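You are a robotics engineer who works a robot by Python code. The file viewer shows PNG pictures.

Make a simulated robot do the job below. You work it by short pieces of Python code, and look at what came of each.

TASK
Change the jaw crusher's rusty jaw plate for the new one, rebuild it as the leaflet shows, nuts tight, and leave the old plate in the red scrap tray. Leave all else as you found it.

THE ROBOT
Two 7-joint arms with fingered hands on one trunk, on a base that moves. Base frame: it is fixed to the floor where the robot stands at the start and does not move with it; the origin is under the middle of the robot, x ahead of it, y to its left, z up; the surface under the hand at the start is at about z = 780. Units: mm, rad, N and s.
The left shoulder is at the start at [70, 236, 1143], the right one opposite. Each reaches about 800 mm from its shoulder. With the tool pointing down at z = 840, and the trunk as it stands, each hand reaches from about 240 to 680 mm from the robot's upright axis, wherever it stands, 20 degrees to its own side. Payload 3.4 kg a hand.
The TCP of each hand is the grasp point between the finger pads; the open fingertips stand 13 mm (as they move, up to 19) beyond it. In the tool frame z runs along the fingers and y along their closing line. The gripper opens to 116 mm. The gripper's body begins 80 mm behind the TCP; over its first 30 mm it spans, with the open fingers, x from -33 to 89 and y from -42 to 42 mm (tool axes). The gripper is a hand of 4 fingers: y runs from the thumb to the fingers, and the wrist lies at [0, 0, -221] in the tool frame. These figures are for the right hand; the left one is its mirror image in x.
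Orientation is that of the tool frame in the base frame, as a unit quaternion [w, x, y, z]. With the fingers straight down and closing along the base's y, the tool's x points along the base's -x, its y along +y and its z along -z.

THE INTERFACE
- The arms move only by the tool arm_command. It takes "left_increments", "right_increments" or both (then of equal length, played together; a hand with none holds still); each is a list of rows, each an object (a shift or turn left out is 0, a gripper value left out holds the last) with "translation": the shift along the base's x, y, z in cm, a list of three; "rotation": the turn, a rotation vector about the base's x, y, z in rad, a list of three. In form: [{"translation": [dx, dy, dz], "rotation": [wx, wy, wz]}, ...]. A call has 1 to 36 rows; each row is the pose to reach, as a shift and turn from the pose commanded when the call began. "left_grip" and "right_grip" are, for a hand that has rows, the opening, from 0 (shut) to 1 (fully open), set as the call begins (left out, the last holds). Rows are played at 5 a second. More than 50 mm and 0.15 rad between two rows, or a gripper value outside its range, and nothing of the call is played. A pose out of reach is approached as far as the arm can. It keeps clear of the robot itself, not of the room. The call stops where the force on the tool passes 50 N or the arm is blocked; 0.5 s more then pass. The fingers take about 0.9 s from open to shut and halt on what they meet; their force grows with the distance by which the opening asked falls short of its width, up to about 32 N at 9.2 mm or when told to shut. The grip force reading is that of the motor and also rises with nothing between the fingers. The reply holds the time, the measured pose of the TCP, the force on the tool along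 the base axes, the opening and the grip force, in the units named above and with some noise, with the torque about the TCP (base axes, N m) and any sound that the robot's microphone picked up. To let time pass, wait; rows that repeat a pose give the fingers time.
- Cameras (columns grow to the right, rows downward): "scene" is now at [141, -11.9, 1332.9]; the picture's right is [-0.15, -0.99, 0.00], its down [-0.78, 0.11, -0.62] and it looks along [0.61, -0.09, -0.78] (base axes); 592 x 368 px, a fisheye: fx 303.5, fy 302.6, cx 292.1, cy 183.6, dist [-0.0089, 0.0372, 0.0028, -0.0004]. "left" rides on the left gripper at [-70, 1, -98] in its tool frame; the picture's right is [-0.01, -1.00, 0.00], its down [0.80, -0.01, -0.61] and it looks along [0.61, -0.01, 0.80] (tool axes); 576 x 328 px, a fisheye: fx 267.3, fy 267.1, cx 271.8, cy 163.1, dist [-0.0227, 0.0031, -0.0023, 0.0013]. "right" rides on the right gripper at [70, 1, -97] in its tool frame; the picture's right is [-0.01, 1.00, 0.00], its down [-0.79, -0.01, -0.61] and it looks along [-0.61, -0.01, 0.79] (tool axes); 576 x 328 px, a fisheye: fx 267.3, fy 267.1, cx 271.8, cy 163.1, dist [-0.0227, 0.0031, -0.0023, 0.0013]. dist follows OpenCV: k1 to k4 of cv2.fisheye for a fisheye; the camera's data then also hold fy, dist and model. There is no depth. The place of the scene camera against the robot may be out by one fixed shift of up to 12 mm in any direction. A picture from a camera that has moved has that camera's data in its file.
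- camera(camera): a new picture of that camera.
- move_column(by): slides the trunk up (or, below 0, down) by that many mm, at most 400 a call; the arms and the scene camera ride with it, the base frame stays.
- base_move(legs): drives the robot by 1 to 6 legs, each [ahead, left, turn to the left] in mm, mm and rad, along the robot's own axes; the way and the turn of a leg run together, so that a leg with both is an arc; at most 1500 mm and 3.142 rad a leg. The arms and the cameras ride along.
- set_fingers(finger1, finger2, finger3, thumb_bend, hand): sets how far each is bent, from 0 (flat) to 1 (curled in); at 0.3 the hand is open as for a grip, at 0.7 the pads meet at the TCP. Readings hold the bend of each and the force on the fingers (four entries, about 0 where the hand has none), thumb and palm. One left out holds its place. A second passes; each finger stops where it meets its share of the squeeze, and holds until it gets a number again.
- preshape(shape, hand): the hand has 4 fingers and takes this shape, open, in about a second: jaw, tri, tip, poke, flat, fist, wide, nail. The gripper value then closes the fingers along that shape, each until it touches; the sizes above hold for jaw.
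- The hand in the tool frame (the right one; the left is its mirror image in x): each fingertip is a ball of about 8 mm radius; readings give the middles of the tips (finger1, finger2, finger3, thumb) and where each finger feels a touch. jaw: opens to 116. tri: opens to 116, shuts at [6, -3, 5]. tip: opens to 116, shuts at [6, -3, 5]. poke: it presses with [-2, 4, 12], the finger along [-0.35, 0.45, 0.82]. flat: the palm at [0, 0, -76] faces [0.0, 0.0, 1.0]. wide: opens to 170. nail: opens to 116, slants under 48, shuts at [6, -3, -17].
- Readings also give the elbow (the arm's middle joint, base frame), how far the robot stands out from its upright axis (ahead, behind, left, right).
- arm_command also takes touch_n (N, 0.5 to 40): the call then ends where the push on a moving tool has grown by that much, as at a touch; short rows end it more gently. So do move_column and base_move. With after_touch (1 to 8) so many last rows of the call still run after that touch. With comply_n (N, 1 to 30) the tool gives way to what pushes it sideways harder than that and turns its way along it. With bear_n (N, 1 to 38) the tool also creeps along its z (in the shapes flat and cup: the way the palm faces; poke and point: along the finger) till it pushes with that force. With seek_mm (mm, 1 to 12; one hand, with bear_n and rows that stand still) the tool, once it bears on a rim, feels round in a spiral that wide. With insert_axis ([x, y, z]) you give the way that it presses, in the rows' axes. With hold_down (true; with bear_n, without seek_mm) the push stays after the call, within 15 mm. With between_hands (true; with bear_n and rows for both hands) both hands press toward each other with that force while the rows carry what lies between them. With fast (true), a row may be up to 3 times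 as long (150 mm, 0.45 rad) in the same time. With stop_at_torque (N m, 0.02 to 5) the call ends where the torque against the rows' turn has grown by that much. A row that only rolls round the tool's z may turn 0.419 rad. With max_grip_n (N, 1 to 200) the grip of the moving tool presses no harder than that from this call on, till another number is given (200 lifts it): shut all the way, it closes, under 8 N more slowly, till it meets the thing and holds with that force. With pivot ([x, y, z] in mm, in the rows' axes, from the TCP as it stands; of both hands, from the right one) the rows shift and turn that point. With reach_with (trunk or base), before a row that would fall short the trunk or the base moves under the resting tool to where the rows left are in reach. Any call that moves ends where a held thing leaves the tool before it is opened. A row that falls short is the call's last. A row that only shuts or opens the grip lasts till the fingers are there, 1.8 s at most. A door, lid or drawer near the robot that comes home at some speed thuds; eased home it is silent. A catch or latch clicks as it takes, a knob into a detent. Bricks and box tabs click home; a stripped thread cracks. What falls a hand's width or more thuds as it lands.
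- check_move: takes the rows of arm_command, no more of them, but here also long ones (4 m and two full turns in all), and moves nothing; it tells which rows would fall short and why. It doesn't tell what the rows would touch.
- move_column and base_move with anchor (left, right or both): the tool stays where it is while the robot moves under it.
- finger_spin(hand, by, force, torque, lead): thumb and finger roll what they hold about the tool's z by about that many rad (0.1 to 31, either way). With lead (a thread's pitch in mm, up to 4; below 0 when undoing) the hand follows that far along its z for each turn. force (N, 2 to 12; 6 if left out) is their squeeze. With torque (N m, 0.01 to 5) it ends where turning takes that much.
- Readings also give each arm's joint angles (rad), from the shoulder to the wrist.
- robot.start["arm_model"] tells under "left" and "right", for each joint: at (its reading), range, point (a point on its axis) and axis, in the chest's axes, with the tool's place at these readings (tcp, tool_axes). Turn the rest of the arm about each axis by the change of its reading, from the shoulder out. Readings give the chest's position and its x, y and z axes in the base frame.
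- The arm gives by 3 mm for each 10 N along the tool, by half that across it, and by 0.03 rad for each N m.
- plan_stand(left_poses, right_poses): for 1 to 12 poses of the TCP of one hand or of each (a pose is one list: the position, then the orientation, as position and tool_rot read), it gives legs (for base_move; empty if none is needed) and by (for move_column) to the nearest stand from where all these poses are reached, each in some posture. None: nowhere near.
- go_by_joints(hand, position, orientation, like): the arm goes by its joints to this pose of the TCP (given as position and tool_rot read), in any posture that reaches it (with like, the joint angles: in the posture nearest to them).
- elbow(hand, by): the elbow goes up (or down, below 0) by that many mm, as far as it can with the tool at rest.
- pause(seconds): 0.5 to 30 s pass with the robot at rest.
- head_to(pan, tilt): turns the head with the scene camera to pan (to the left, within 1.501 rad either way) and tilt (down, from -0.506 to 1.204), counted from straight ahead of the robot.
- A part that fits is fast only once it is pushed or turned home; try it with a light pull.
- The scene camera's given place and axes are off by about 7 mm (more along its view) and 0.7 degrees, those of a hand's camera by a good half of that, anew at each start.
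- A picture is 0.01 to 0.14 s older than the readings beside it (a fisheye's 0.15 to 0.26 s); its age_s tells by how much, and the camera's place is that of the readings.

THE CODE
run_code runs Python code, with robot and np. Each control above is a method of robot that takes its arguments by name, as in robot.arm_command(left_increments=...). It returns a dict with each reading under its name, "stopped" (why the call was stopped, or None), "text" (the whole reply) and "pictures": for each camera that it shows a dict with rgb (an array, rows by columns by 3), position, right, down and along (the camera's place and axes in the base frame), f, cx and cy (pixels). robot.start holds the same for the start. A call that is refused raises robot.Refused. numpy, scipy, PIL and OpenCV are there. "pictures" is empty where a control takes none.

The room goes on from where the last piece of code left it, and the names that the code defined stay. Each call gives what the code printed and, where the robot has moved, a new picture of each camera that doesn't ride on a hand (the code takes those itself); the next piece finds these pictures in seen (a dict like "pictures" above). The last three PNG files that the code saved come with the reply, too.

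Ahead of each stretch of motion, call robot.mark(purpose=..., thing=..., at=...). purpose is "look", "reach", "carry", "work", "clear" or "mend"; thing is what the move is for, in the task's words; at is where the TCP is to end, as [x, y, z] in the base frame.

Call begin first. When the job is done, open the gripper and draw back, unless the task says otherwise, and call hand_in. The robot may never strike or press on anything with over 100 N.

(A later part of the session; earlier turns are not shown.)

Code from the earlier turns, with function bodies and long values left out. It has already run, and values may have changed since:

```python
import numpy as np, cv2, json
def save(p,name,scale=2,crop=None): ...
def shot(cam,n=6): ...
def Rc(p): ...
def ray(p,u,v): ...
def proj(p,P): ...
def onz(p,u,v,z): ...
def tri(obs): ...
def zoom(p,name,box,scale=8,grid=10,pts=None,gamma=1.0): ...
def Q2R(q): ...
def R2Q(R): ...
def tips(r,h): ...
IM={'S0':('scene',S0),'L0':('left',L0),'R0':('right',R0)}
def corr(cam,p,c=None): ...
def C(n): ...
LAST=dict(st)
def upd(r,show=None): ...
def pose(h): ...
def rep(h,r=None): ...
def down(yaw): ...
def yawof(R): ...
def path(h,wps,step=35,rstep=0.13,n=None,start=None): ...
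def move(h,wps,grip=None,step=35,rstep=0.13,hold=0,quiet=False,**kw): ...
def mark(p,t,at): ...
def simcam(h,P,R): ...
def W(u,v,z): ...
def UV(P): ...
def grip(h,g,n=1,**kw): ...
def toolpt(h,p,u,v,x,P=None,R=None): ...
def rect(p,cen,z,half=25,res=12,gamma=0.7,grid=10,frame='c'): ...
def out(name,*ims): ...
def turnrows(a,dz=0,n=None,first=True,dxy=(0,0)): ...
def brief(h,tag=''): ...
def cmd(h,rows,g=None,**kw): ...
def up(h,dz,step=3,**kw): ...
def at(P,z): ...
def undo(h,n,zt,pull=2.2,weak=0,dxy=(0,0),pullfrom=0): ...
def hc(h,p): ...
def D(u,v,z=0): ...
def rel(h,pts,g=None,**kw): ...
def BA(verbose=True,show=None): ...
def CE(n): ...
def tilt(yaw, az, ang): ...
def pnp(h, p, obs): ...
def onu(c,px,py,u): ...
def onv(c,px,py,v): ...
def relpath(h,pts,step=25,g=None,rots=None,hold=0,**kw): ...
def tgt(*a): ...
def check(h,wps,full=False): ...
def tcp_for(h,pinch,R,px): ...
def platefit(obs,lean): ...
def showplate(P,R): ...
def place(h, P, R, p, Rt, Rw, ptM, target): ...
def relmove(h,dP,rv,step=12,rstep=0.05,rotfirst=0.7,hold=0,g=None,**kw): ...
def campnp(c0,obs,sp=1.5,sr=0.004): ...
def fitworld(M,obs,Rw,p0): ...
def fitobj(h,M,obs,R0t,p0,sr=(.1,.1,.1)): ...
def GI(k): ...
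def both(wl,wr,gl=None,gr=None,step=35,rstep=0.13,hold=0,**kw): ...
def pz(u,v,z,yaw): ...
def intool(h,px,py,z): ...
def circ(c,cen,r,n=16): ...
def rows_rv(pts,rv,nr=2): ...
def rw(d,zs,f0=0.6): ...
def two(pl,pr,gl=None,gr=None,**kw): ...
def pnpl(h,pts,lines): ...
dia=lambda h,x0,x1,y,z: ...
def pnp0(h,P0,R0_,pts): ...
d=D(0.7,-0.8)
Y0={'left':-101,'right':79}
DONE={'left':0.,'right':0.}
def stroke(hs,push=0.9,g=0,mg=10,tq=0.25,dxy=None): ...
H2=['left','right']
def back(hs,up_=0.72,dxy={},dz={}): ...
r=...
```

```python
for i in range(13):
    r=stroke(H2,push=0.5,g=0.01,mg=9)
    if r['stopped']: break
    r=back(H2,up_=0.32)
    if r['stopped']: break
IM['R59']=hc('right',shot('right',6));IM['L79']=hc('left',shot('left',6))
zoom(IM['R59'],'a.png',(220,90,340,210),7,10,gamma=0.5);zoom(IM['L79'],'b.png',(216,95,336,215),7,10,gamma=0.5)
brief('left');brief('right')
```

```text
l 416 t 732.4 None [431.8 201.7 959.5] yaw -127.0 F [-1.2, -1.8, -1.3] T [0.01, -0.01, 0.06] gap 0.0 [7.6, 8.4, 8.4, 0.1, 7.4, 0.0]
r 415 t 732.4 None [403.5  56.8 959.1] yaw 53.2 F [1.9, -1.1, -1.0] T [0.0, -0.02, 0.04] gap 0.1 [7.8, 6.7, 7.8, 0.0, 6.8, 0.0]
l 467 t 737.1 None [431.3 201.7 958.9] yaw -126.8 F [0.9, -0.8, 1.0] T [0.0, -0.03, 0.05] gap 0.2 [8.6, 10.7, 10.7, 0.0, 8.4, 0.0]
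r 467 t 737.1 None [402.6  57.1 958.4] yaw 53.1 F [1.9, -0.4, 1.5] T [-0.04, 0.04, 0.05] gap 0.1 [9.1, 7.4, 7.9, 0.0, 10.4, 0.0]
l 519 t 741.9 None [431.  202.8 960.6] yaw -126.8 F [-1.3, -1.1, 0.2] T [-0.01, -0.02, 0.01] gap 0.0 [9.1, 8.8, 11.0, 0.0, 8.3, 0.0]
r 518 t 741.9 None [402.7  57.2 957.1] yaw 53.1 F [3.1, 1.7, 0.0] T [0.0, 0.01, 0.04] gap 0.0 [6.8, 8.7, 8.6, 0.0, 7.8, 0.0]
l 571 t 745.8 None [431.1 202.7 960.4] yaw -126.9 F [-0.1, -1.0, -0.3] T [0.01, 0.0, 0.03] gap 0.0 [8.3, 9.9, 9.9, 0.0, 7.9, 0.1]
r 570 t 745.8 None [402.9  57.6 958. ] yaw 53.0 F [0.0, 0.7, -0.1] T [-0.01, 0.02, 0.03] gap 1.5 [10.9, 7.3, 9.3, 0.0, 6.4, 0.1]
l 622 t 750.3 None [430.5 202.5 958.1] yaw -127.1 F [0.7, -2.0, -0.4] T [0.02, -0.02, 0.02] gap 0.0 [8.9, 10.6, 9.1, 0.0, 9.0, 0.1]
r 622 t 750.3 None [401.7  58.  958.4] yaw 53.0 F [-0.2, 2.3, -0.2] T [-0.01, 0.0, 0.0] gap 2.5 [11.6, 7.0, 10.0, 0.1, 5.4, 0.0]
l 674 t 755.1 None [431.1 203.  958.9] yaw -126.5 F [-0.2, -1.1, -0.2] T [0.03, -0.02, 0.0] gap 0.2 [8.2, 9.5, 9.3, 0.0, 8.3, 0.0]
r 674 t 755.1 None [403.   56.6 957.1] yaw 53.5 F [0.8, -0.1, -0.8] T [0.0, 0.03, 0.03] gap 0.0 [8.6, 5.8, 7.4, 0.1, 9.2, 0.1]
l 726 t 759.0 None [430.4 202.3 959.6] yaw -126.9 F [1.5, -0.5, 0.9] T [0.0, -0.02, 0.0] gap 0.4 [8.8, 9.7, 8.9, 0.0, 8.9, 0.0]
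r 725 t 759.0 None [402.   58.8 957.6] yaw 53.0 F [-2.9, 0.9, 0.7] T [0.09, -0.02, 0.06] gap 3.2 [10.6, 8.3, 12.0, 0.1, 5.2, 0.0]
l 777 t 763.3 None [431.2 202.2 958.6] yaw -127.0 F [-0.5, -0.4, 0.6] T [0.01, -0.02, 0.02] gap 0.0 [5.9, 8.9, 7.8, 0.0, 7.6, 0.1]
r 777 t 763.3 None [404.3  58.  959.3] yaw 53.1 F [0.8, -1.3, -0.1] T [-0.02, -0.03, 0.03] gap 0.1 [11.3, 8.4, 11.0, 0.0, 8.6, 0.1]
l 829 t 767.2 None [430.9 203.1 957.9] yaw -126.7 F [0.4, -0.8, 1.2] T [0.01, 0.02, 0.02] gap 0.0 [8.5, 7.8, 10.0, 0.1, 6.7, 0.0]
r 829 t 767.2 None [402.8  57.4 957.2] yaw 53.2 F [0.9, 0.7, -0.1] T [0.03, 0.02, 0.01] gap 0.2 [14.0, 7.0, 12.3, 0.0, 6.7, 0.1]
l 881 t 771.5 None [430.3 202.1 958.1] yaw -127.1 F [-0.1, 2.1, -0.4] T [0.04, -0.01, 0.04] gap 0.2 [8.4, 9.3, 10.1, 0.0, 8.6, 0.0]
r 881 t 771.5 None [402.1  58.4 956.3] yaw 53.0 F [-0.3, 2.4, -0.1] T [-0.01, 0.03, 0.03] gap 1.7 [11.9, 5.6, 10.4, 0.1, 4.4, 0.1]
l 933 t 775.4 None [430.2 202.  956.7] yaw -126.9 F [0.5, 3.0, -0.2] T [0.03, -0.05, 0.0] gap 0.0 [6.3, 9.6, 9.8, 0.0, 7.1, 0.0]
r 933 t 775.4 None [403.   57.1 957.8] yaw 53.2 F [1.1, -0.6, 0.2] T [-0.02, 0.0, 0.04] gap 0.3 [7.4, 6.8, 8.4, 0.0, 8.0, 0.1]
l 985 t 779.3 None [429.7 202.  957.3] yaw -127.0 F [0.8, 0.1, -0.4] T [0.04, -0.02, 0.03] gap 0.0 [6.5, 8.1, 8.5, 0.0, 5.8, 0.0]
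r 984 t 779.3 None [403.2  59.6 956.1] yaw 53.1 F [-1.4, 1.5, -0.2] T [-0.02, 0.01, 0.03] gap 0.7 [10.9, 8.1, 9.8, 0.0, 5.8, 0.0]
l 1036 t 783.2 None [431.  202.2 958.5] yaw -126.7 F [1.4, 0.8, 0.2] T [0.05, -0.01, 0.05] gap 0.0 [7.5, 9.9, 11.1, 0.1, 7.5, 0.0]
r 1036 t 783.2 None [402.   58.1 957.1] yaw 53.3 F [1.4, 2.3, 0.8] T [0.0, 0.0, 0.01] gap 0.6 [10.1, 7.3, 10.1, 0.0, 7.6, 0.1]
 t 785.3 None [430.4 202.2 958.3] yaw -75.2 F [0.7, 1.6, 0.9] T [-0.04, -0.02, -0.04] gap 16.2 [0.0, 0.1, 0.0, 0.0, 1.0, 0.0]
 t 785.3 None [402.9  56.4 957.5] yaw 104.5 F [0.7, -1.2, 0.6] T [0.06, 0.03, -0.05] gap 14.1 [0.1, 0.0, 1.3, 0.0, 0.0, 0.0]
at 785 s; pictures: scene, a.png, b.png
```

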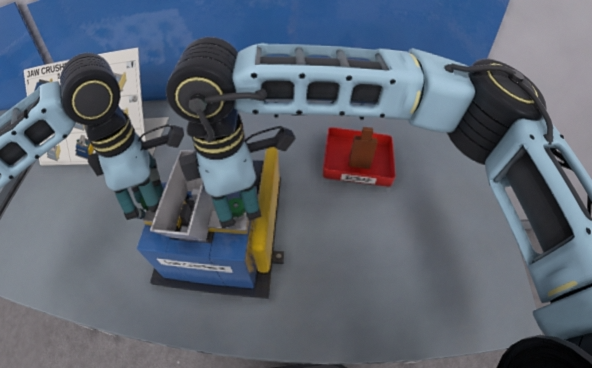

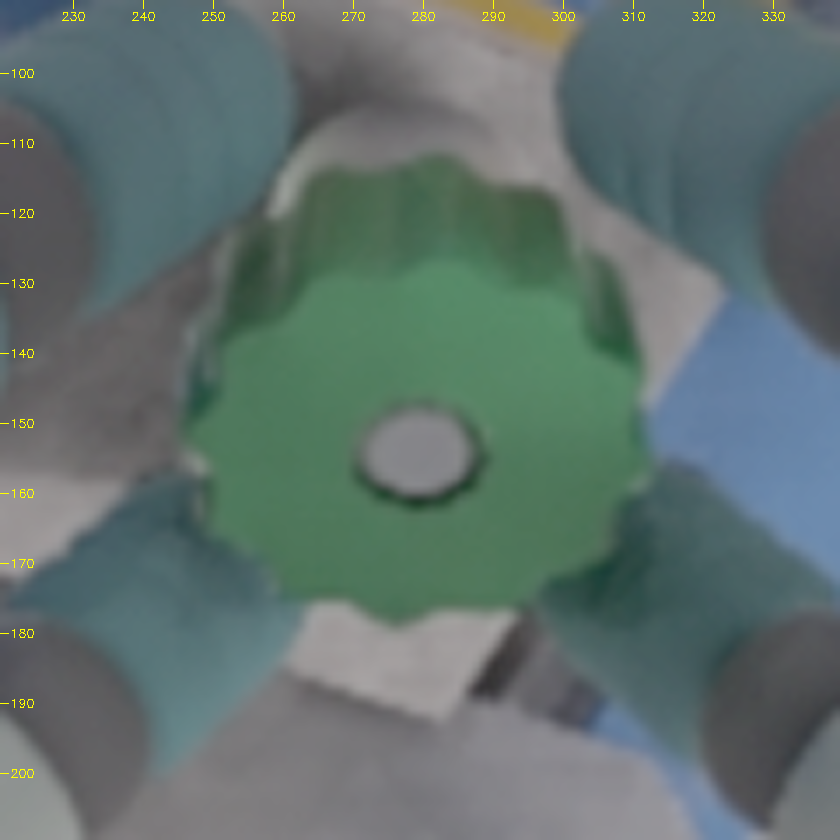

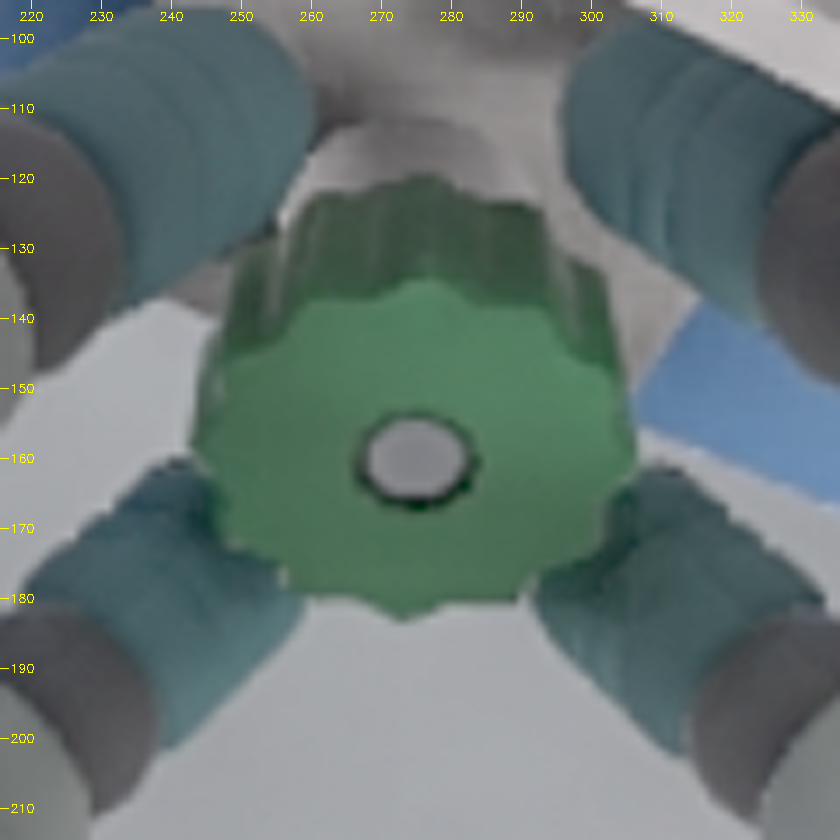

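```python
for i in range(18):
    r=stroke(H2,push=0.3,g=0.01,mg=9,tq=0.15)
    if r['stopped'] or max(abs(r[h+'_ft_torque'][2]) for h in H2)>0.12: break
    r=back(H2,up_=0.18)
    if r['stopped']: break
IM['R60']=hc('right',shot('right',6));IM['L80']=hc('left',shot('left',6))
zoom(IM['R60'],'a.png',(220,90,340,210),7,10,gamma=0.5);zoom(IM['L80'],'b.png',(216,95,336,215),7,10,gamma=0.5)
rep('left',r);rep('right',r)
```

```text
l 1088 t 787.1 None [431.3 202.2 957.4] yaw -126.8 F [0.4, -1.5, -0.2] T [0.01, -0.01, 0.04] gap 0.3 [7.3, 8.4, 7.9, 0.0, 6.8, 0.0]
r 1087 t 787.1 None [402.5  58.1 956.9] yaw 53.2 F [0.8, 2.8, 0.1] T [0.0, -0.03, 0.01] gap 2.5 [8.9, 7.4, 10.3, 0.0, 5.4, 0.0]
l 1140 t 791.0 None [430.2 203.  956.7] yaw -126.9 F [-0.4, -1.2, -0.8] T [0.03, -0.02, 0.05] gap 0.0 [7.9, 8.0, 9.1, 0.0, 6.7, 0.0]
r 1139 t 791.0 None [401.7  57.7 956.8] yaw 52.8 F [0.4, 2.1, -0.6] T [0.04, -0.01, 0.02] gap 2.9 [8.9, 7.4, 8.1, 0.0, 4.3, 0.0]
l 1191 t 794.9 None [430.6 202.1 956.9] yaw -126.8 F [-0.2, -0.5, 0.1] T [0.03, 0.01, 0.03] gap 0.1 [7.6, 7.9, 8.9, 0.1, 6.5, 0.1]
r 1191 t 794.9 None [401.   56.5 956.2] yaw 53.1 F [0.7, -0.3, 0.2] T [0.02, 0.01, 0.02] gap 0.0 [10.4, 7.3, 10.3, 0.0, 7.5, 0.0]
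l 1243 t 798.6 None [429.5 201.5 956.8] yaw -126.8 F [1.0, 0.1, 0.1] T [0.02, 0.0, 0.03] gap 0.0 [7.4, 9.5, 9.3, 0.0, 7.5, 0.1]
r 1243 t 798.6 None [402.3  59.3 955.8] yaw 53.1 F [-1.3, 1.9, 0.5] T [-0.01, 0.05, 0.03] gap 0.8 [12.9, 6.9, 9.4, 0.0, 6.6, 0.0]
l 1295 t 803.4 None [430.7 202.2 956.9] yaw -127.3 F [-0.7, -0.3, -0.4] T [0.01, -0.01, 0.05] gap 0.0 [8.7, 11.0, 9.9, 0.0, 9.5, 0.0]
r 1295 t 803.4 None [400.7  58.3 956.5] yaw 53.2 F [0.0, 1.8, -2.6] T [0.01, 0.02, 0.02] gap 1.2 [8.9, 7.0, 10.0, 0.1, 5.7, 0.1]
l 1347 t 808.0 None [431.3 201.9 956.7] yaw -126.5 F [0.2, -0.4, -0.1] T [0.01, 0.02, 0.01] gap 0.0 [6.8, 9.6, 9.2, 0.0, 7.1, 0.1]
r 1346 t 808.0 None [401.9  56.8 956.1] yaw 53.3 F [0.2, -0.7, -0.3] T [0.02, -0.02, 0.06] gap 0.0 [7.7, 7.7, 7.8, 0.0, 8.1, 0.0]
l 1398 t 812.0 None [429.8 202.6 957.3] yaw -127.0 F [-0.8, 0.0, -0.4] T [0.05, -0.01, 0.05] gap 0.2 [8.9, 9.1, 10.9, 0.0, 7.1, 0.0]
r 1397 t 812.0 None [401.   58.  956.2] yaw 53.3 F [0.8, 3.7, 0.4] T [0.01, -0.02, 0.07] gap 4.2 [8.9, 8.9, 9.3, 0.0, 5.3, 0.0]
l 1450 t 816.0 None [430.8 202.  956.5] yaw -126.8 F [2.3, 1.6, -0.5] T [0.0, -0.03, -0.01] gap 0.0 [8.5, 9.7, 8.9, 0.1, 8.0, 0.0]
r 1449 t 816.0 None [401.6  57.7 957. ] yaw 53.3 F [-3.7, -0.1, 1.0] T [-0.02, 0.01, 0.07] gap 1.3 [11.5, 7.0, 8.4, 0.1, 7.7, 0.0]
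l 1501 t 820.8 None [430.8 202.4 957.1] yaw -126.6 F [-0.9, -1.3, 0.7] T [0.0, 0.0, 0.03] gap 0.0 [7.4, 9.0, 7.5, 0.0, 7.5, 0.0]
r 1500 t 820.8 None [401.8  57.7 956.8] yaw 53.2 F [0.9, 2.5, -2.7] T [0.0, -0.03, 0.04] gap 1.9 [7.9, 6.6, 8.0, 0.1, 5.9, 0.1]
l 1553 t 824.8 None [429.9 202.6 956.8] yaw -127.0 F [1.4, -1.6, 0.7] T [0.04, -0.04, 0.01] gap 0.0 [8.4, 9.7, 10.1, 0.1, 7.3, 0.0]
r 1552 t 824.8 None [402.7  56.9 957.5] yaw 53.0 F [3.7, 3.4, -0.2] T [0.01, -0.01, 0.03] gap 0.2 [10.0, 8.3, 9.4, 0.0, 10.1, 0.1]
l 1605 t 830.0 None [430.7 202.3 957.8] yaw -127.0 F [0.8, 2.5, 0.4] T [0.05, -0.02, 0.06] gap 0.0 [7.7, 9.1, 8.7, 0.1, 7.3, 0.0]
r 1604 t 830.0 None [403.4  58.5 956.2] yaw 53.1 F [0.7, 2.8, -0.8] T [0.0, 0.0, 0.04] gap 0.4 [11.7, 7.4, 11.2, 0.0, 6.3, 0.0]
  back r t 832.1 None [403.4  56.6 957.6] yaw 104.9 F [-0.1, -1.1, 0.5] T [0.09, -0.04, -0.03] gap 14.7 [0.0, 0.0, 1.6, 0.1, 0.0, 0.0]
l 1658 t 834.0 None [430.7 202.7 957.4] yaw -127.3 F [2.2, 0.7, -0.2] T [0.06, -0.07, 0.04] gap 0.0 [8.1, 13.3, 10.2, 0.0, 8.0, 0.1]
r 1656 t 834.0 None [402.4  58.2 954.5] yaw 53.2 F [0.1, 0.3, -0.4] T [0.04, 0.01, 0.02] gap 0.0 [7.6, 7.2, 7.5, 0.0, 7.3, 0.1]
  back r t 836.0 None [402.7  57.4 957.9] yaw 104.8 F [0.6, -2.5, 1.0] T [0.15, 0.01, -0.17] gap 15.1 [0.0, 0.0, 2.8, 0.1, 0.0, 0.1]
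l 1710 t 837.9 None [429.8 202.1 955.6] yaw -127.1 F [1.7, 2.6, 0.0] T [0.09, -0.03, 0.13] gap 0.0 [8.5, 10.8, 12.2, 0.0, 6.5, 0.0]
r 1707 t 837.9 None [403.8  57.1 955.5] yaw 53.1 F [1.0, -1.8, 0.0] T [-0.05, 0.02, 0.04] gap 0.2 [9.4, 7.3, 8.6, 0.1, 8.8, 0.0]
left t 837.9 stop None pos [429.8 202.1 955.6] yaw -127.1 z [0.009, 0.004, -1.0] F [1.7, 2.6, 0.0] T [0.09, -0.03, 0.13] gap 0.0 gf 9.0 [8.5, 10.8, 12.2, 0.0, 6.5, 0.0] q [1.517, 0.969, -1.395, 2.011, 1.587, -1.7, 0.391]
   > left joints allow a turn about the tool's z of: [3.316, -2.618]
   > right joints allow a turn about the tool's z of: [0.873, -5.061]
right t 837.9 stop None pos [403.8  57.1 955.5] yaw 53.1 z [-0.001, 0.002, -1.0] F [1.0, -1.8, 0.0] T [-0.05, 0.02, 0.04] gap 0.2 gf 9.3 [9.4, 7.3, 8.6, 0.1, 8.8, 0.0] q [1.656, 0.133, -1.552, 1.613, -1.485, 1.595, 2.126]
   > left joints allow a turn about the tool's z of: [3.316, -2.618]
   > right joints allow a turn about the tool's z of: [0.873, -5.061]
at 838 s; pictures: scene, a.png, b.png
```

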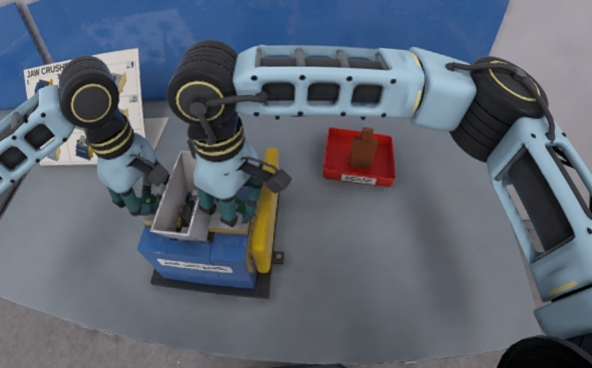

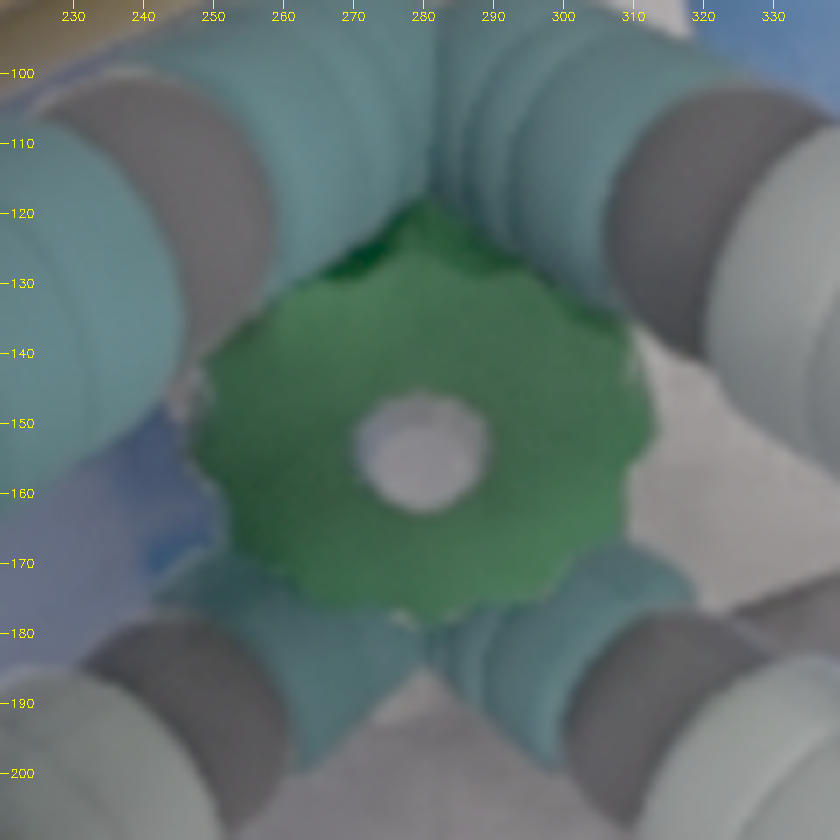

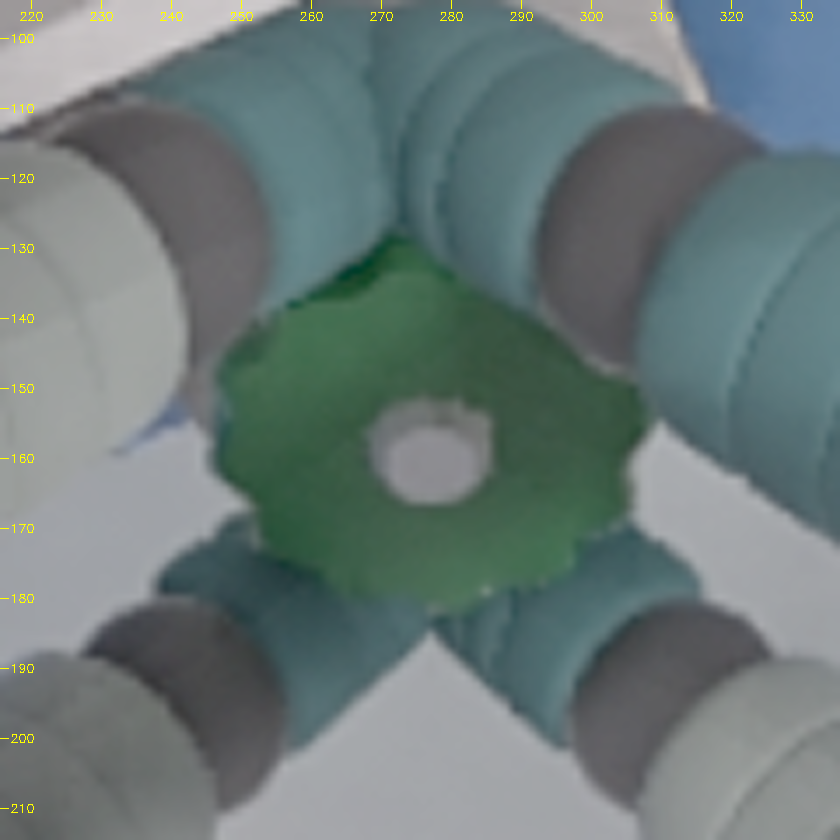

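```python
YB={'left':23,'right':21}
def back(hs,up_=0.72,dxy={},dz={}):
    a={}
    for h in hs:
        a[h+'_increments']=turnrows(np.radians(Y0[h]+YB[h]-yawof(pose(h)[1])),up_+dz.get(h,0),n=3,dxy=dxy.get(h,(0,0)));a[h+'_grip']=0.13
    r=upd(robot.arm_command(**a,max_grip_n=30))
    for h in hs:
        if r['stopped'] or max(r[h+'_finger forces'])>1.5: brief(h,'  back '+h[0])
    return r
r=back(H2,up_=0.2)
IM['L81']=hc('left',shot('left',6))
for i in range(6):
    r=stroke(['right'],push=0.2,g=0.01,mg=10,tq=0.15)
    if r['stopped'] or abs(r['right_ft_torque'][2])>0.11: break
    r=back(['right'],up_=0.1)
    if r['stopped']: break
IM['R61']=hc('right',shot('right',6))
zoom(IM['R61'],'a.png',(220,90,340,210),7,10,gamma=0.5);zoom(IM['L81'],'b.png',(216,95,336,215),7,10,gamma=0.5)
rep('right',r)
```

```text
r 1753 t 841.9 stopped in row 4 (right hand): the torque grew by the amount asked; the commanded pose is now the measured one [402.3  56.9 955.8] yaw 54.5 F [0.2, -0.5, -0.3] T [0.0, 0.0, 0.14] gap 0.3 [0.0, 11.2, 17.1, 0.0, 0.0, 0.0]
right t 841.9 stop stopped in row 4 (right hand): the torque grew by the amount asked; the commanded pose is now the measured one pos [402.3  56.9 955.8] yaw 54.5 z [-0.004, -0.0, -1.0] F [0.2, -0.5, -0.3] T [0.0, 0.0, 0.14] gap 0.3 gf 10.4 [0.0, 11.2, 17.1, 0.0, 0.0, 0.0] q [1.653, 0.129, -1.552, 1.609, -1.489, 1.595, 2.1]
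   > right joints allow a turn about the tool's z of: [0.873, -5.061]
   > stopped in row 4 (right hand): the torque grew by the amount asked; the commanded pose is now the measured one
at 842 s; pictures: scene, a.png, b.png
```

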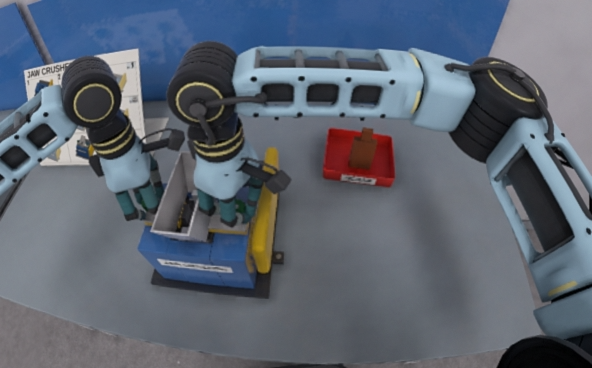

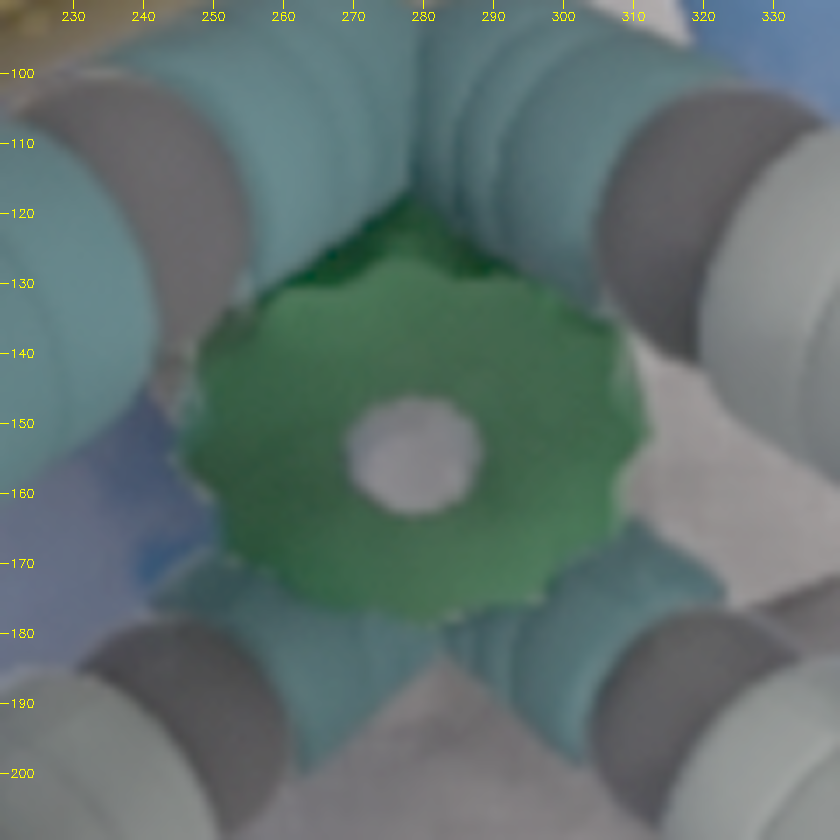

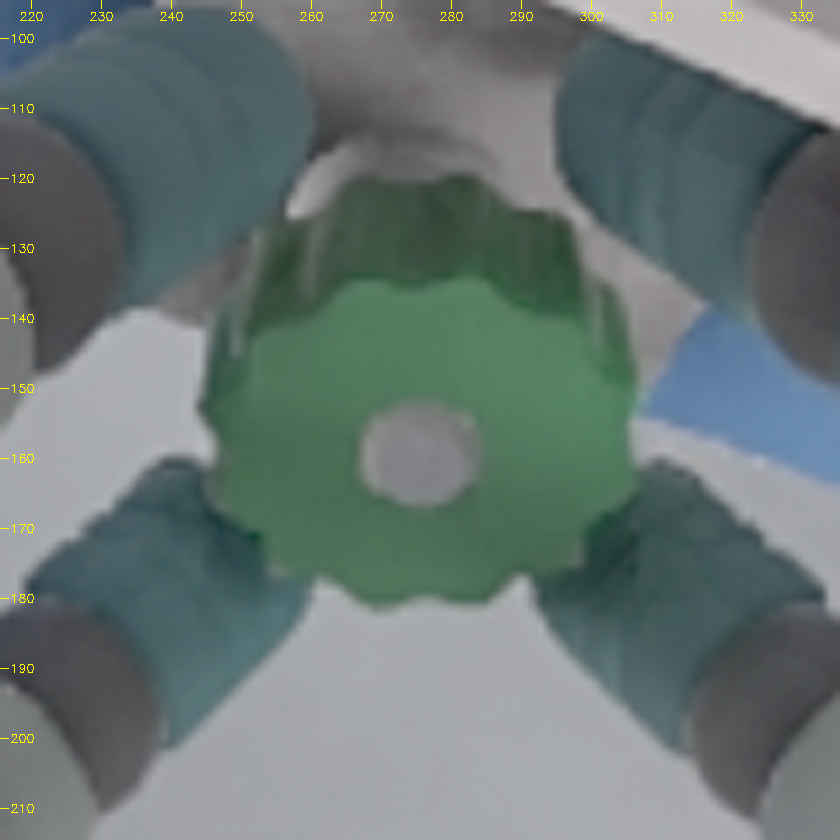

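```python
def snug(h,ang,mg,tq,n=6,g=0):
    rows=[{'translation':[0,0,0]}]*2+[{'rotation':[0,0,-np.radians(ang)*(i+1)/n]} for i in range(n)]
    rows+= [rows[-1]]*2
    y=yawof(pose(h)[1]);r=cmd(h,rows,g,max_grip_n=mg,stop_at_torque=tq);brief(h,'snug %.1f'%(y-yawof(pose(h)[1])));print('   ',r[h+'_fingertips'],[l for l in r['text'].split('\n') if 'sound' in l or 'heard' in l or 'click' in l or 'crack' in l]);return r
r=snug('left',45,16,0.3,n=9)
IM['L82']=hc('left',shot('left',6))
zoom(IM['L82'],'b.png',(216,95,336,215),7,10,gamma=0.5);rep('left',r)
```

```text
snug 44.8 t 846.6 None [431.9 202.7 956.1] yaw -123.2 F [5.9, 1.6, -0.8] T [-0.06, -0.01, 0.24] gap 0.0 [0.0, 0.0, 0.0, 0.1, 0.1, 0.0]
    [[-18.4, 8.8, 5.5], [19.0, -0.4, 3.8], [19.2, -6.4, 4.7], [-19.8, 2.4, 0.7]] []
left t 846.6 stop None pos [431.9 202.7 956.1] yaw -123.2 z [0.011, 0.001, -1.0] F [5.9, 1.6, -0.8] T [-0.06, -0.01, 0.24] gap 0.0 gf 15.6 [0.0, 0.0, 0.0, 0.1, 0.1, 0.0] q [1.485, 0.97, -1.367, 2.014, 1.571, -1.707, 0.459]
   > left joints allow a turn about the tool's z of: [3.316, -2.443]
at 847 s; pictures: scene, b.png
```

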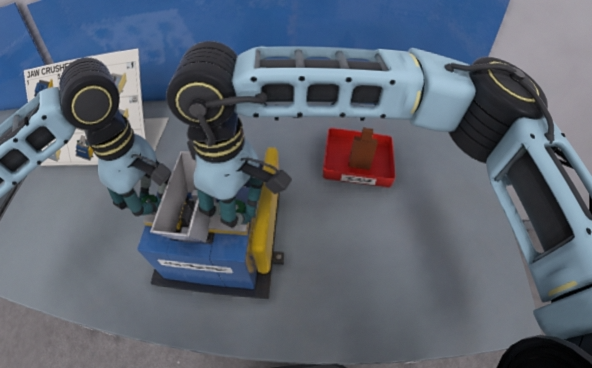

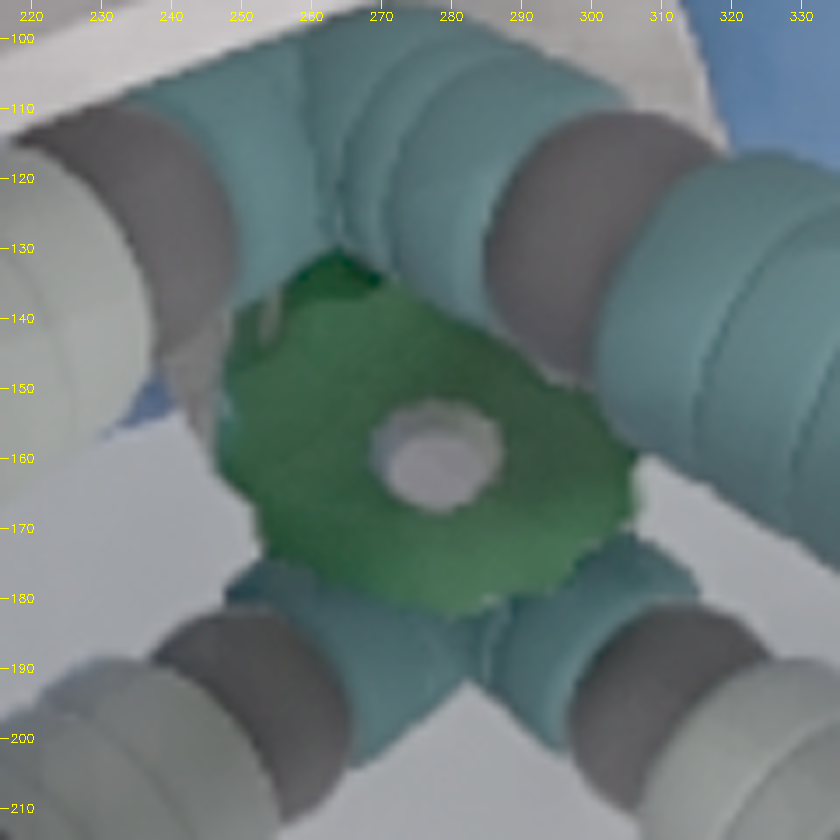

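```python
def phase(c,cpx,name=None):
    cen=onz(c,cpx[0],cpx[1],960.2)
    th=np.radians(np.arange(0,360,1.0));rr=np.arange(11.5,16.5,0.1)
    Pp=cen+np.stack([np.outer(np.cos(th),rr),np.outer(np.sin(th),rr),np.zeros((360,len(rr)))],-1)
    m=proj(c,Pp).astype(np.float32);im=cv2.remap(c['rgb'],m[...,0],m[...,1],cv2.INTER_LINEAR).astype(float)
    g=im[...,1]-0.5*(im[...,0]+im[...,2])-0.6*np.maximum(im[...,2]-im[...,0],0)
    ref=np.median(g[:,:5]);w=np.clip(g/ref,0,1).sum(1)*0.1+11.5
    al=c['along'];az=np.arctan2(al[1],al[0]);sel=np.cos(th-az)>-0.1   # far half: the outline is the top edge
    A_=np.stack([np.ones(360),np.cos(th),np.sin(th),np.cos(2*th),np.sin(2*th),np.cos(12*th),np.sin(12*th)],1)
    x=np.linalg.lstsq(A_[sel],w[sel],rcond=None)[0]
    if name: out(name,rect(c,UV(cen)[:2],960.2,18,16,grid=0))
    return round(np.degrees(np.arctan2(x[6],x[5]))/12%30,1),round(float(np.hypot(x[5],x[6])),2)
def nutc(c,guess):
    x,y=int(guess[0]),int(guess[1]);im=c['rgb'][y-14:y+15,x-14:x+15].astype(float)
    g=im[...,1]-0.5*(im[...,0]+im[...,2]);w=np.clip(1-g/np.median(g[0]),0,1);w[w<0.3]=0
    Y,X=np.mgrid[y-14:y+15,x-14:x+15];return (w*X).sum()/w.sum(),(w*Y).sum()/w.sum()-0.8
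print('L81',phase(IM['L81'],nutc(IM['L81'],(275,159)),'c.png'))
r=back(H2,up_=0)
IM['L83']=hc('left',shot('left',8));IM['R62']=hc('right',shot('right',8))
print('L83',phase(IM['L83'],nutc(IM['L83'],(276,159)),'a.png'),'R62',phase(IM['R62'],nutc(IM['R62'],(279,154)),'b.png'));brief('left');brief('right')
```

```text
L81 (np.float64(28.4), 0.47)
L83 (np.float64(5.8), 0.56) R62 (np.float64(27.1), 0.47)
 t 849.5 None [429.2 201.8 955.8] yaw -78.4 F [0.4, -0.1, 0.4] T [0.0, 0.02, 0.02] gap 14.1 [0.0, 0.0, 0.1, 0.0, 0.0, 0.0]
 t 849.5 None [402.7  56.8 956.3] yaw 99.9 F [0.7, -1.0, -0.1] T [-0.02, 0.0, -0.04] gap 15.6 [0.0, 0.1, 0.0, 0.1, 0.0, 0.1]
at 850 s; pictures: scene, c.png, a.png, b.png
```

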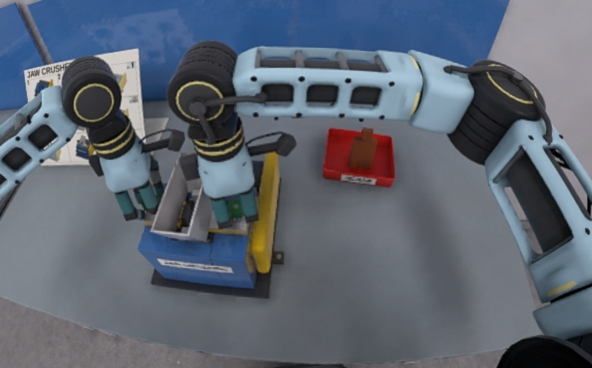

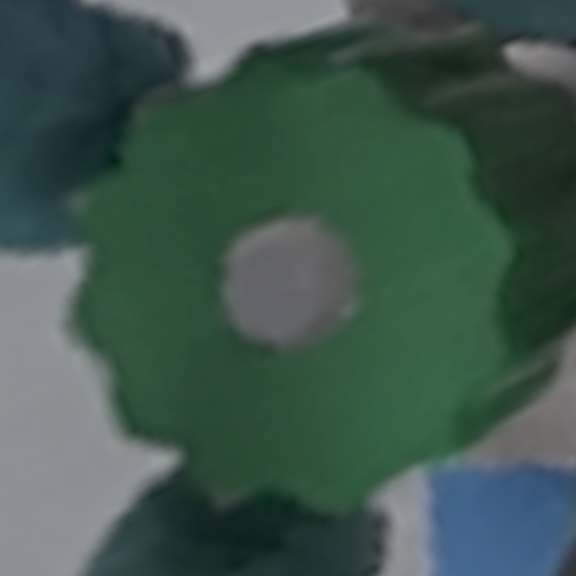

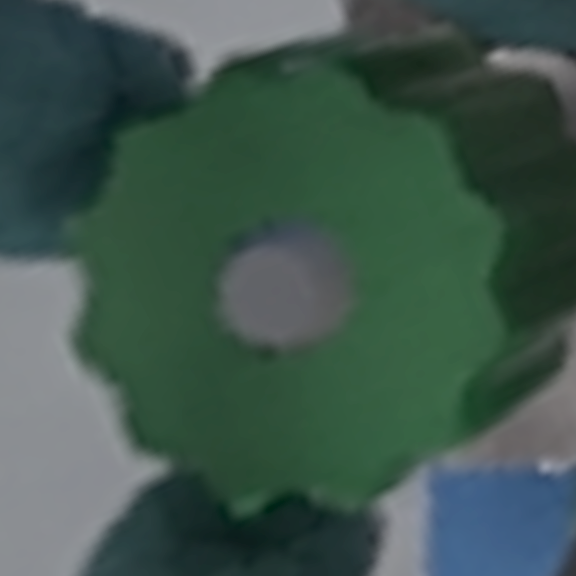

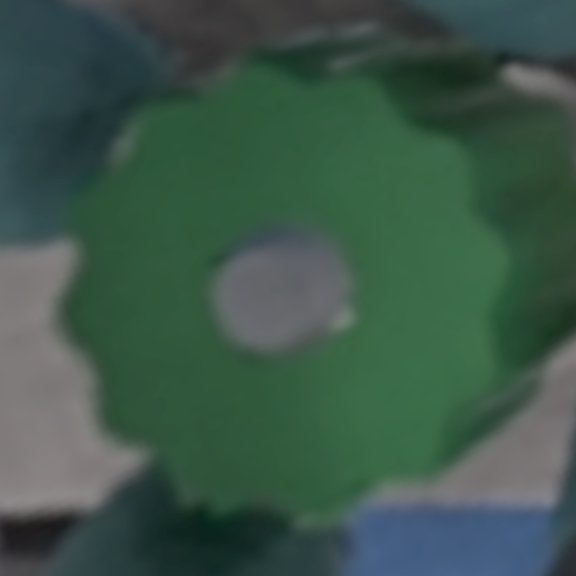

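```python
r=snug('right',45,18,0.35,n=8)
r=snug('left',47,18,0.35,n=8)
r=back(H2,up_=0)
IM['L84']=hc('left',shot('left',8));IM['R63']=hc('right',shot('right',8))
print('L',phase(IM['L84'],nutc(IM['L84'],(276,159)),'a.png'),'R',phase(IM['R63'],nutc(IM['R63'],(279,154)),'b.png'));brief('left');brief('right')
```

```text
snug 44.8 t 853.6 None [402.   57.5 954.3] yaw 55.1 F [-3.9, -1.0, -1.1] T [0.05, 0.05, 0.01] gap 0.8 [35.2, 0.1, 56.3, 0.0, 12.6, 0.0]
    [[18.8, 1.5, 1.7], [-19.6, 9.0, 5.4], [-19.4, -0.5, 0.6], [19.6, -3.6, 1.3]] []
snug 46.7 t 858.5 None [431.3 203.2 954.7] yaw -125.0 F [5.3, 1.3, 0.6] T [-0.03, -0.01, 0.24] gap 0.0 [0.0, 0.0, 0.0, 0.0, 0.1, 0.0]
    [[-19.7, 8.0, 5.0], [19.0, -1.3, 1.0], [18.3, -7.1, 4.0], [-19.7, 2.0, -0.8]] []
L (np.float64(29.9), 0.46) R (np.float64(20.1), 0.4)
 t 861.3 None [428.9 202.1 956.4] yaw -78.4 F [0.2, 0.3, 0.5] T [-0.02, -0.01, -0.02] gap 15.7 [0.0, 0.1, 0.1, 0.0, 0.1, 0.0]
 t 861.3 None [402.4  57.4 954.7] yaw 99.8 F [-0.1, 0.5, 0.5] T [0.03, -0.03, 0.01] gap 14.6 [0.1, 0.1, 0.0, 0.1, 0.0, 0.0]
at 861 s; pictures: scene, a.png, b.png
```

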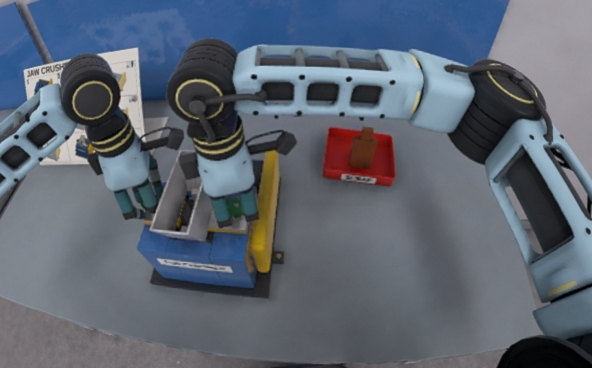

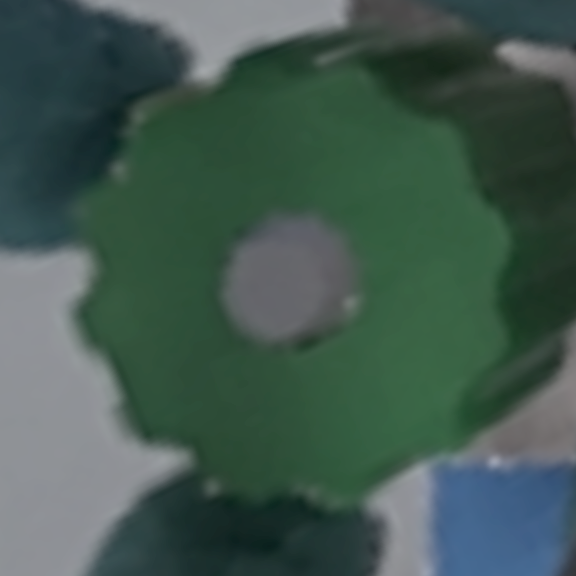

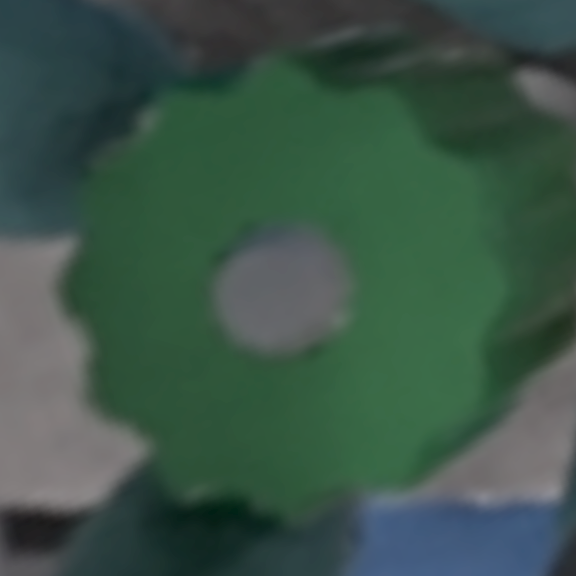

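```python
a={}
for h,k,g in [('left','L84',(276,159)),('right','R63',(279,154))]:
    P,R=pose(h);cp=nutc(IM[k],g);t=intool(h,cp[0],cp[1]-0.5,-4.3);print(h,cp,t)
    d=R@np.array([t[0]+19,t[1],0]);d[2]=0
    a[h+'_increments']=[{'translation':[0,0,0]}]+[{'translation':(d*f/10).tolist()} for f in (0.25,0.65,1)];a[h+'_grip']=0.33
r=upd(robot.arm_command(**a,max_grip_n=30));brief('left');brief('right')
IM['L85']=hc('left',shot('left',8));IM['R64']=hc('right',shot('right',8))
zoom(IM['L85'],'a.png',(206,70,346,200),6,10,gamma=0.5);zoom(IM['R64'],'b.png',(210,100,350,230),6,10,gamma=0.5)
print(LAST['left_fingertips'],LAST['right_fingertips'])
```

```text
left (np.float64(275.7074550128535), np.float64(159.53168380462722)) [-1.8  0.3 -4.3]
right (np.float64(280.6049774021248), np.float64(154.1765803838704)) [-1.4  0.4 -4.3]
 t 863.2 None [426.9 218.9 954.9] yaw -78.6 F [-0.8, 0.5, 0.7] T [-0.01, 0.04, -0.03] gap 37.4 [0.0, 0.0, 0.1, 0.0, 0.0, 0.0]
 t 863.2 None [405.2  39.4 955.1] yaw 99.7 F [0.3, 0.0, -0.7] T [0.02, -0.05, 0.02] gap 36.9 [0.0, 0.0, 0.1, 0.0, 0.1, 0.0]
[[-18.3, 27.7, 5.0], [19.2, 27.6, 5.4], [19.3, -27.0, 5.1], [-18.3, -26.9, 4.9]] [[19.0, 27.9, 4.7], [-18.9, 27.0, 5.0], [-18.6, -26.3, 4.9], [18.2, -27.0, 5.0]]
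at 863 s; pictures: scene, a.png, b.png
```

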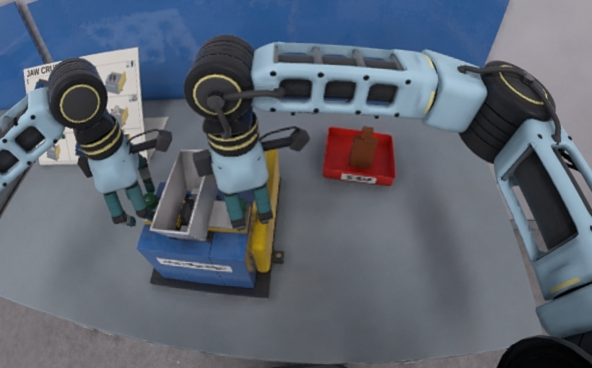

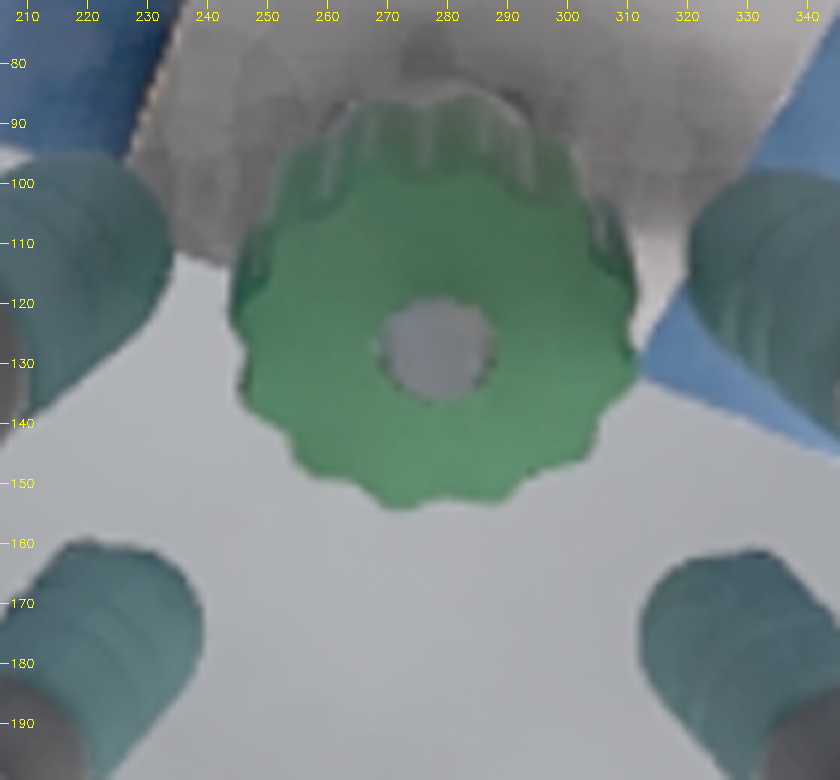

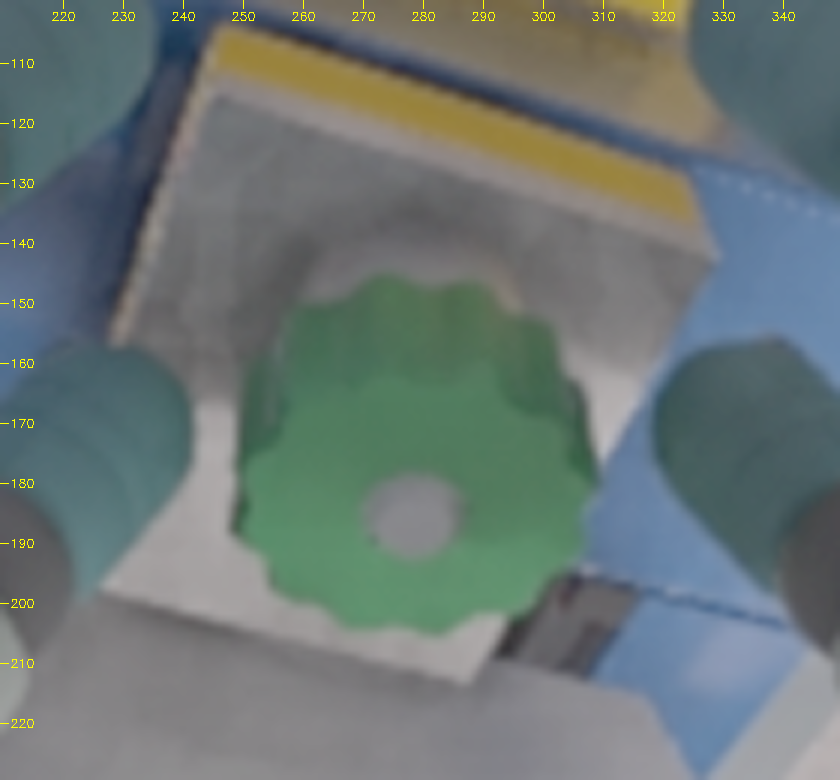

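```python
NT={'left':intool('left',278.3,126.7,-4.6),'right':intool('right',278.5,184.3,-4.6)};print(NT)
print('phases',phase(IM['L85'],(278.3,126.7)),phase(IM['R64'],(278.5,184.3)))
def pull(h,ang,tq,mg=25,n=8):
    P,R=pose(h);pv=R@np.array([NT[h][0],NT[h][1],0]);y=yawof(R)
    d=R@np.array([NT[h][0]+18.7,NT[h][1],0]);d[2]=0
    cmd(h,[{'translation':(d/10).tolist()}],0.1,max_grip_n=mg);brief(h,'pinch')
    pv=pv-d;pv[2]=0
    rows=[{'rotation':[0,0,-np.radians(ang)*(i+1)/n]} for i in range(n)];rows+=[rows[-1]]*2
    r=cmd(h,rows,pivot=pv.tolist(),stop_at_torque=tq);brief(h,'pull %.1f'%(y-yawof(pose(h)[1])))
    rr=pose(h)[1]@np.array([-0.0187,0,0]);print('   torque about stud',round(r[h+'_ft_torque'][2]-np.cross(rr,r[h+'_contact_force'])[2],2),r.get(h+'_touch'));print([l for l in r['text'].split('\n') if not l.startswith(('left_','right_'))][:3]);return r
r=pull('right',40,0.4)
IM['R65']=hc('right',shot('right',8));zoom(IM['R65'],'b.png',(210,100,350,230),6,10,gamma=0.5)
print(phase(IM['R65'],nutc(IM['R65'],(279,185))))
```

```text
{'left': array([-18.8,  -0.4,  -4.6]), 'right': array([-19.1,  -0.4,  -4.6])}
phases (np.float64(0.9), 0.53) (np.float64(19.0), 0.44)
pinch t 868.3 None [406.4  39.9 953.4] yaw 99.5 F [1.1, 0.1, -2.8] T [-0.04, -0.04, -0.1] gap 20.6 [0.0, 20.4, 21.5, 0.0, 0.0, 0.0]
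pull 39.0 t 872.9 None [393.9  41.9 953.9] yaw 60.7 F [3.0, -0.1, -1.2] T [-0.06, -0.04, 0.37] gap 20.6 [0.0, 23.1, 25.7, 0.1, 0.0, 0.1]
   torque about stud 0.42 [None, [-18.6, 14.9, 4.6], [-18.0, -15.1, 3.6], None]
['time: 872.9', "right joints allow a turn about the tool's z of: [1.571, -4.887]", 'trunk travel left (down, up): [-649.0, 291.0]']
(np.float64(1.9), 0.5)
at 874 s; pictures: scene, b.png
```

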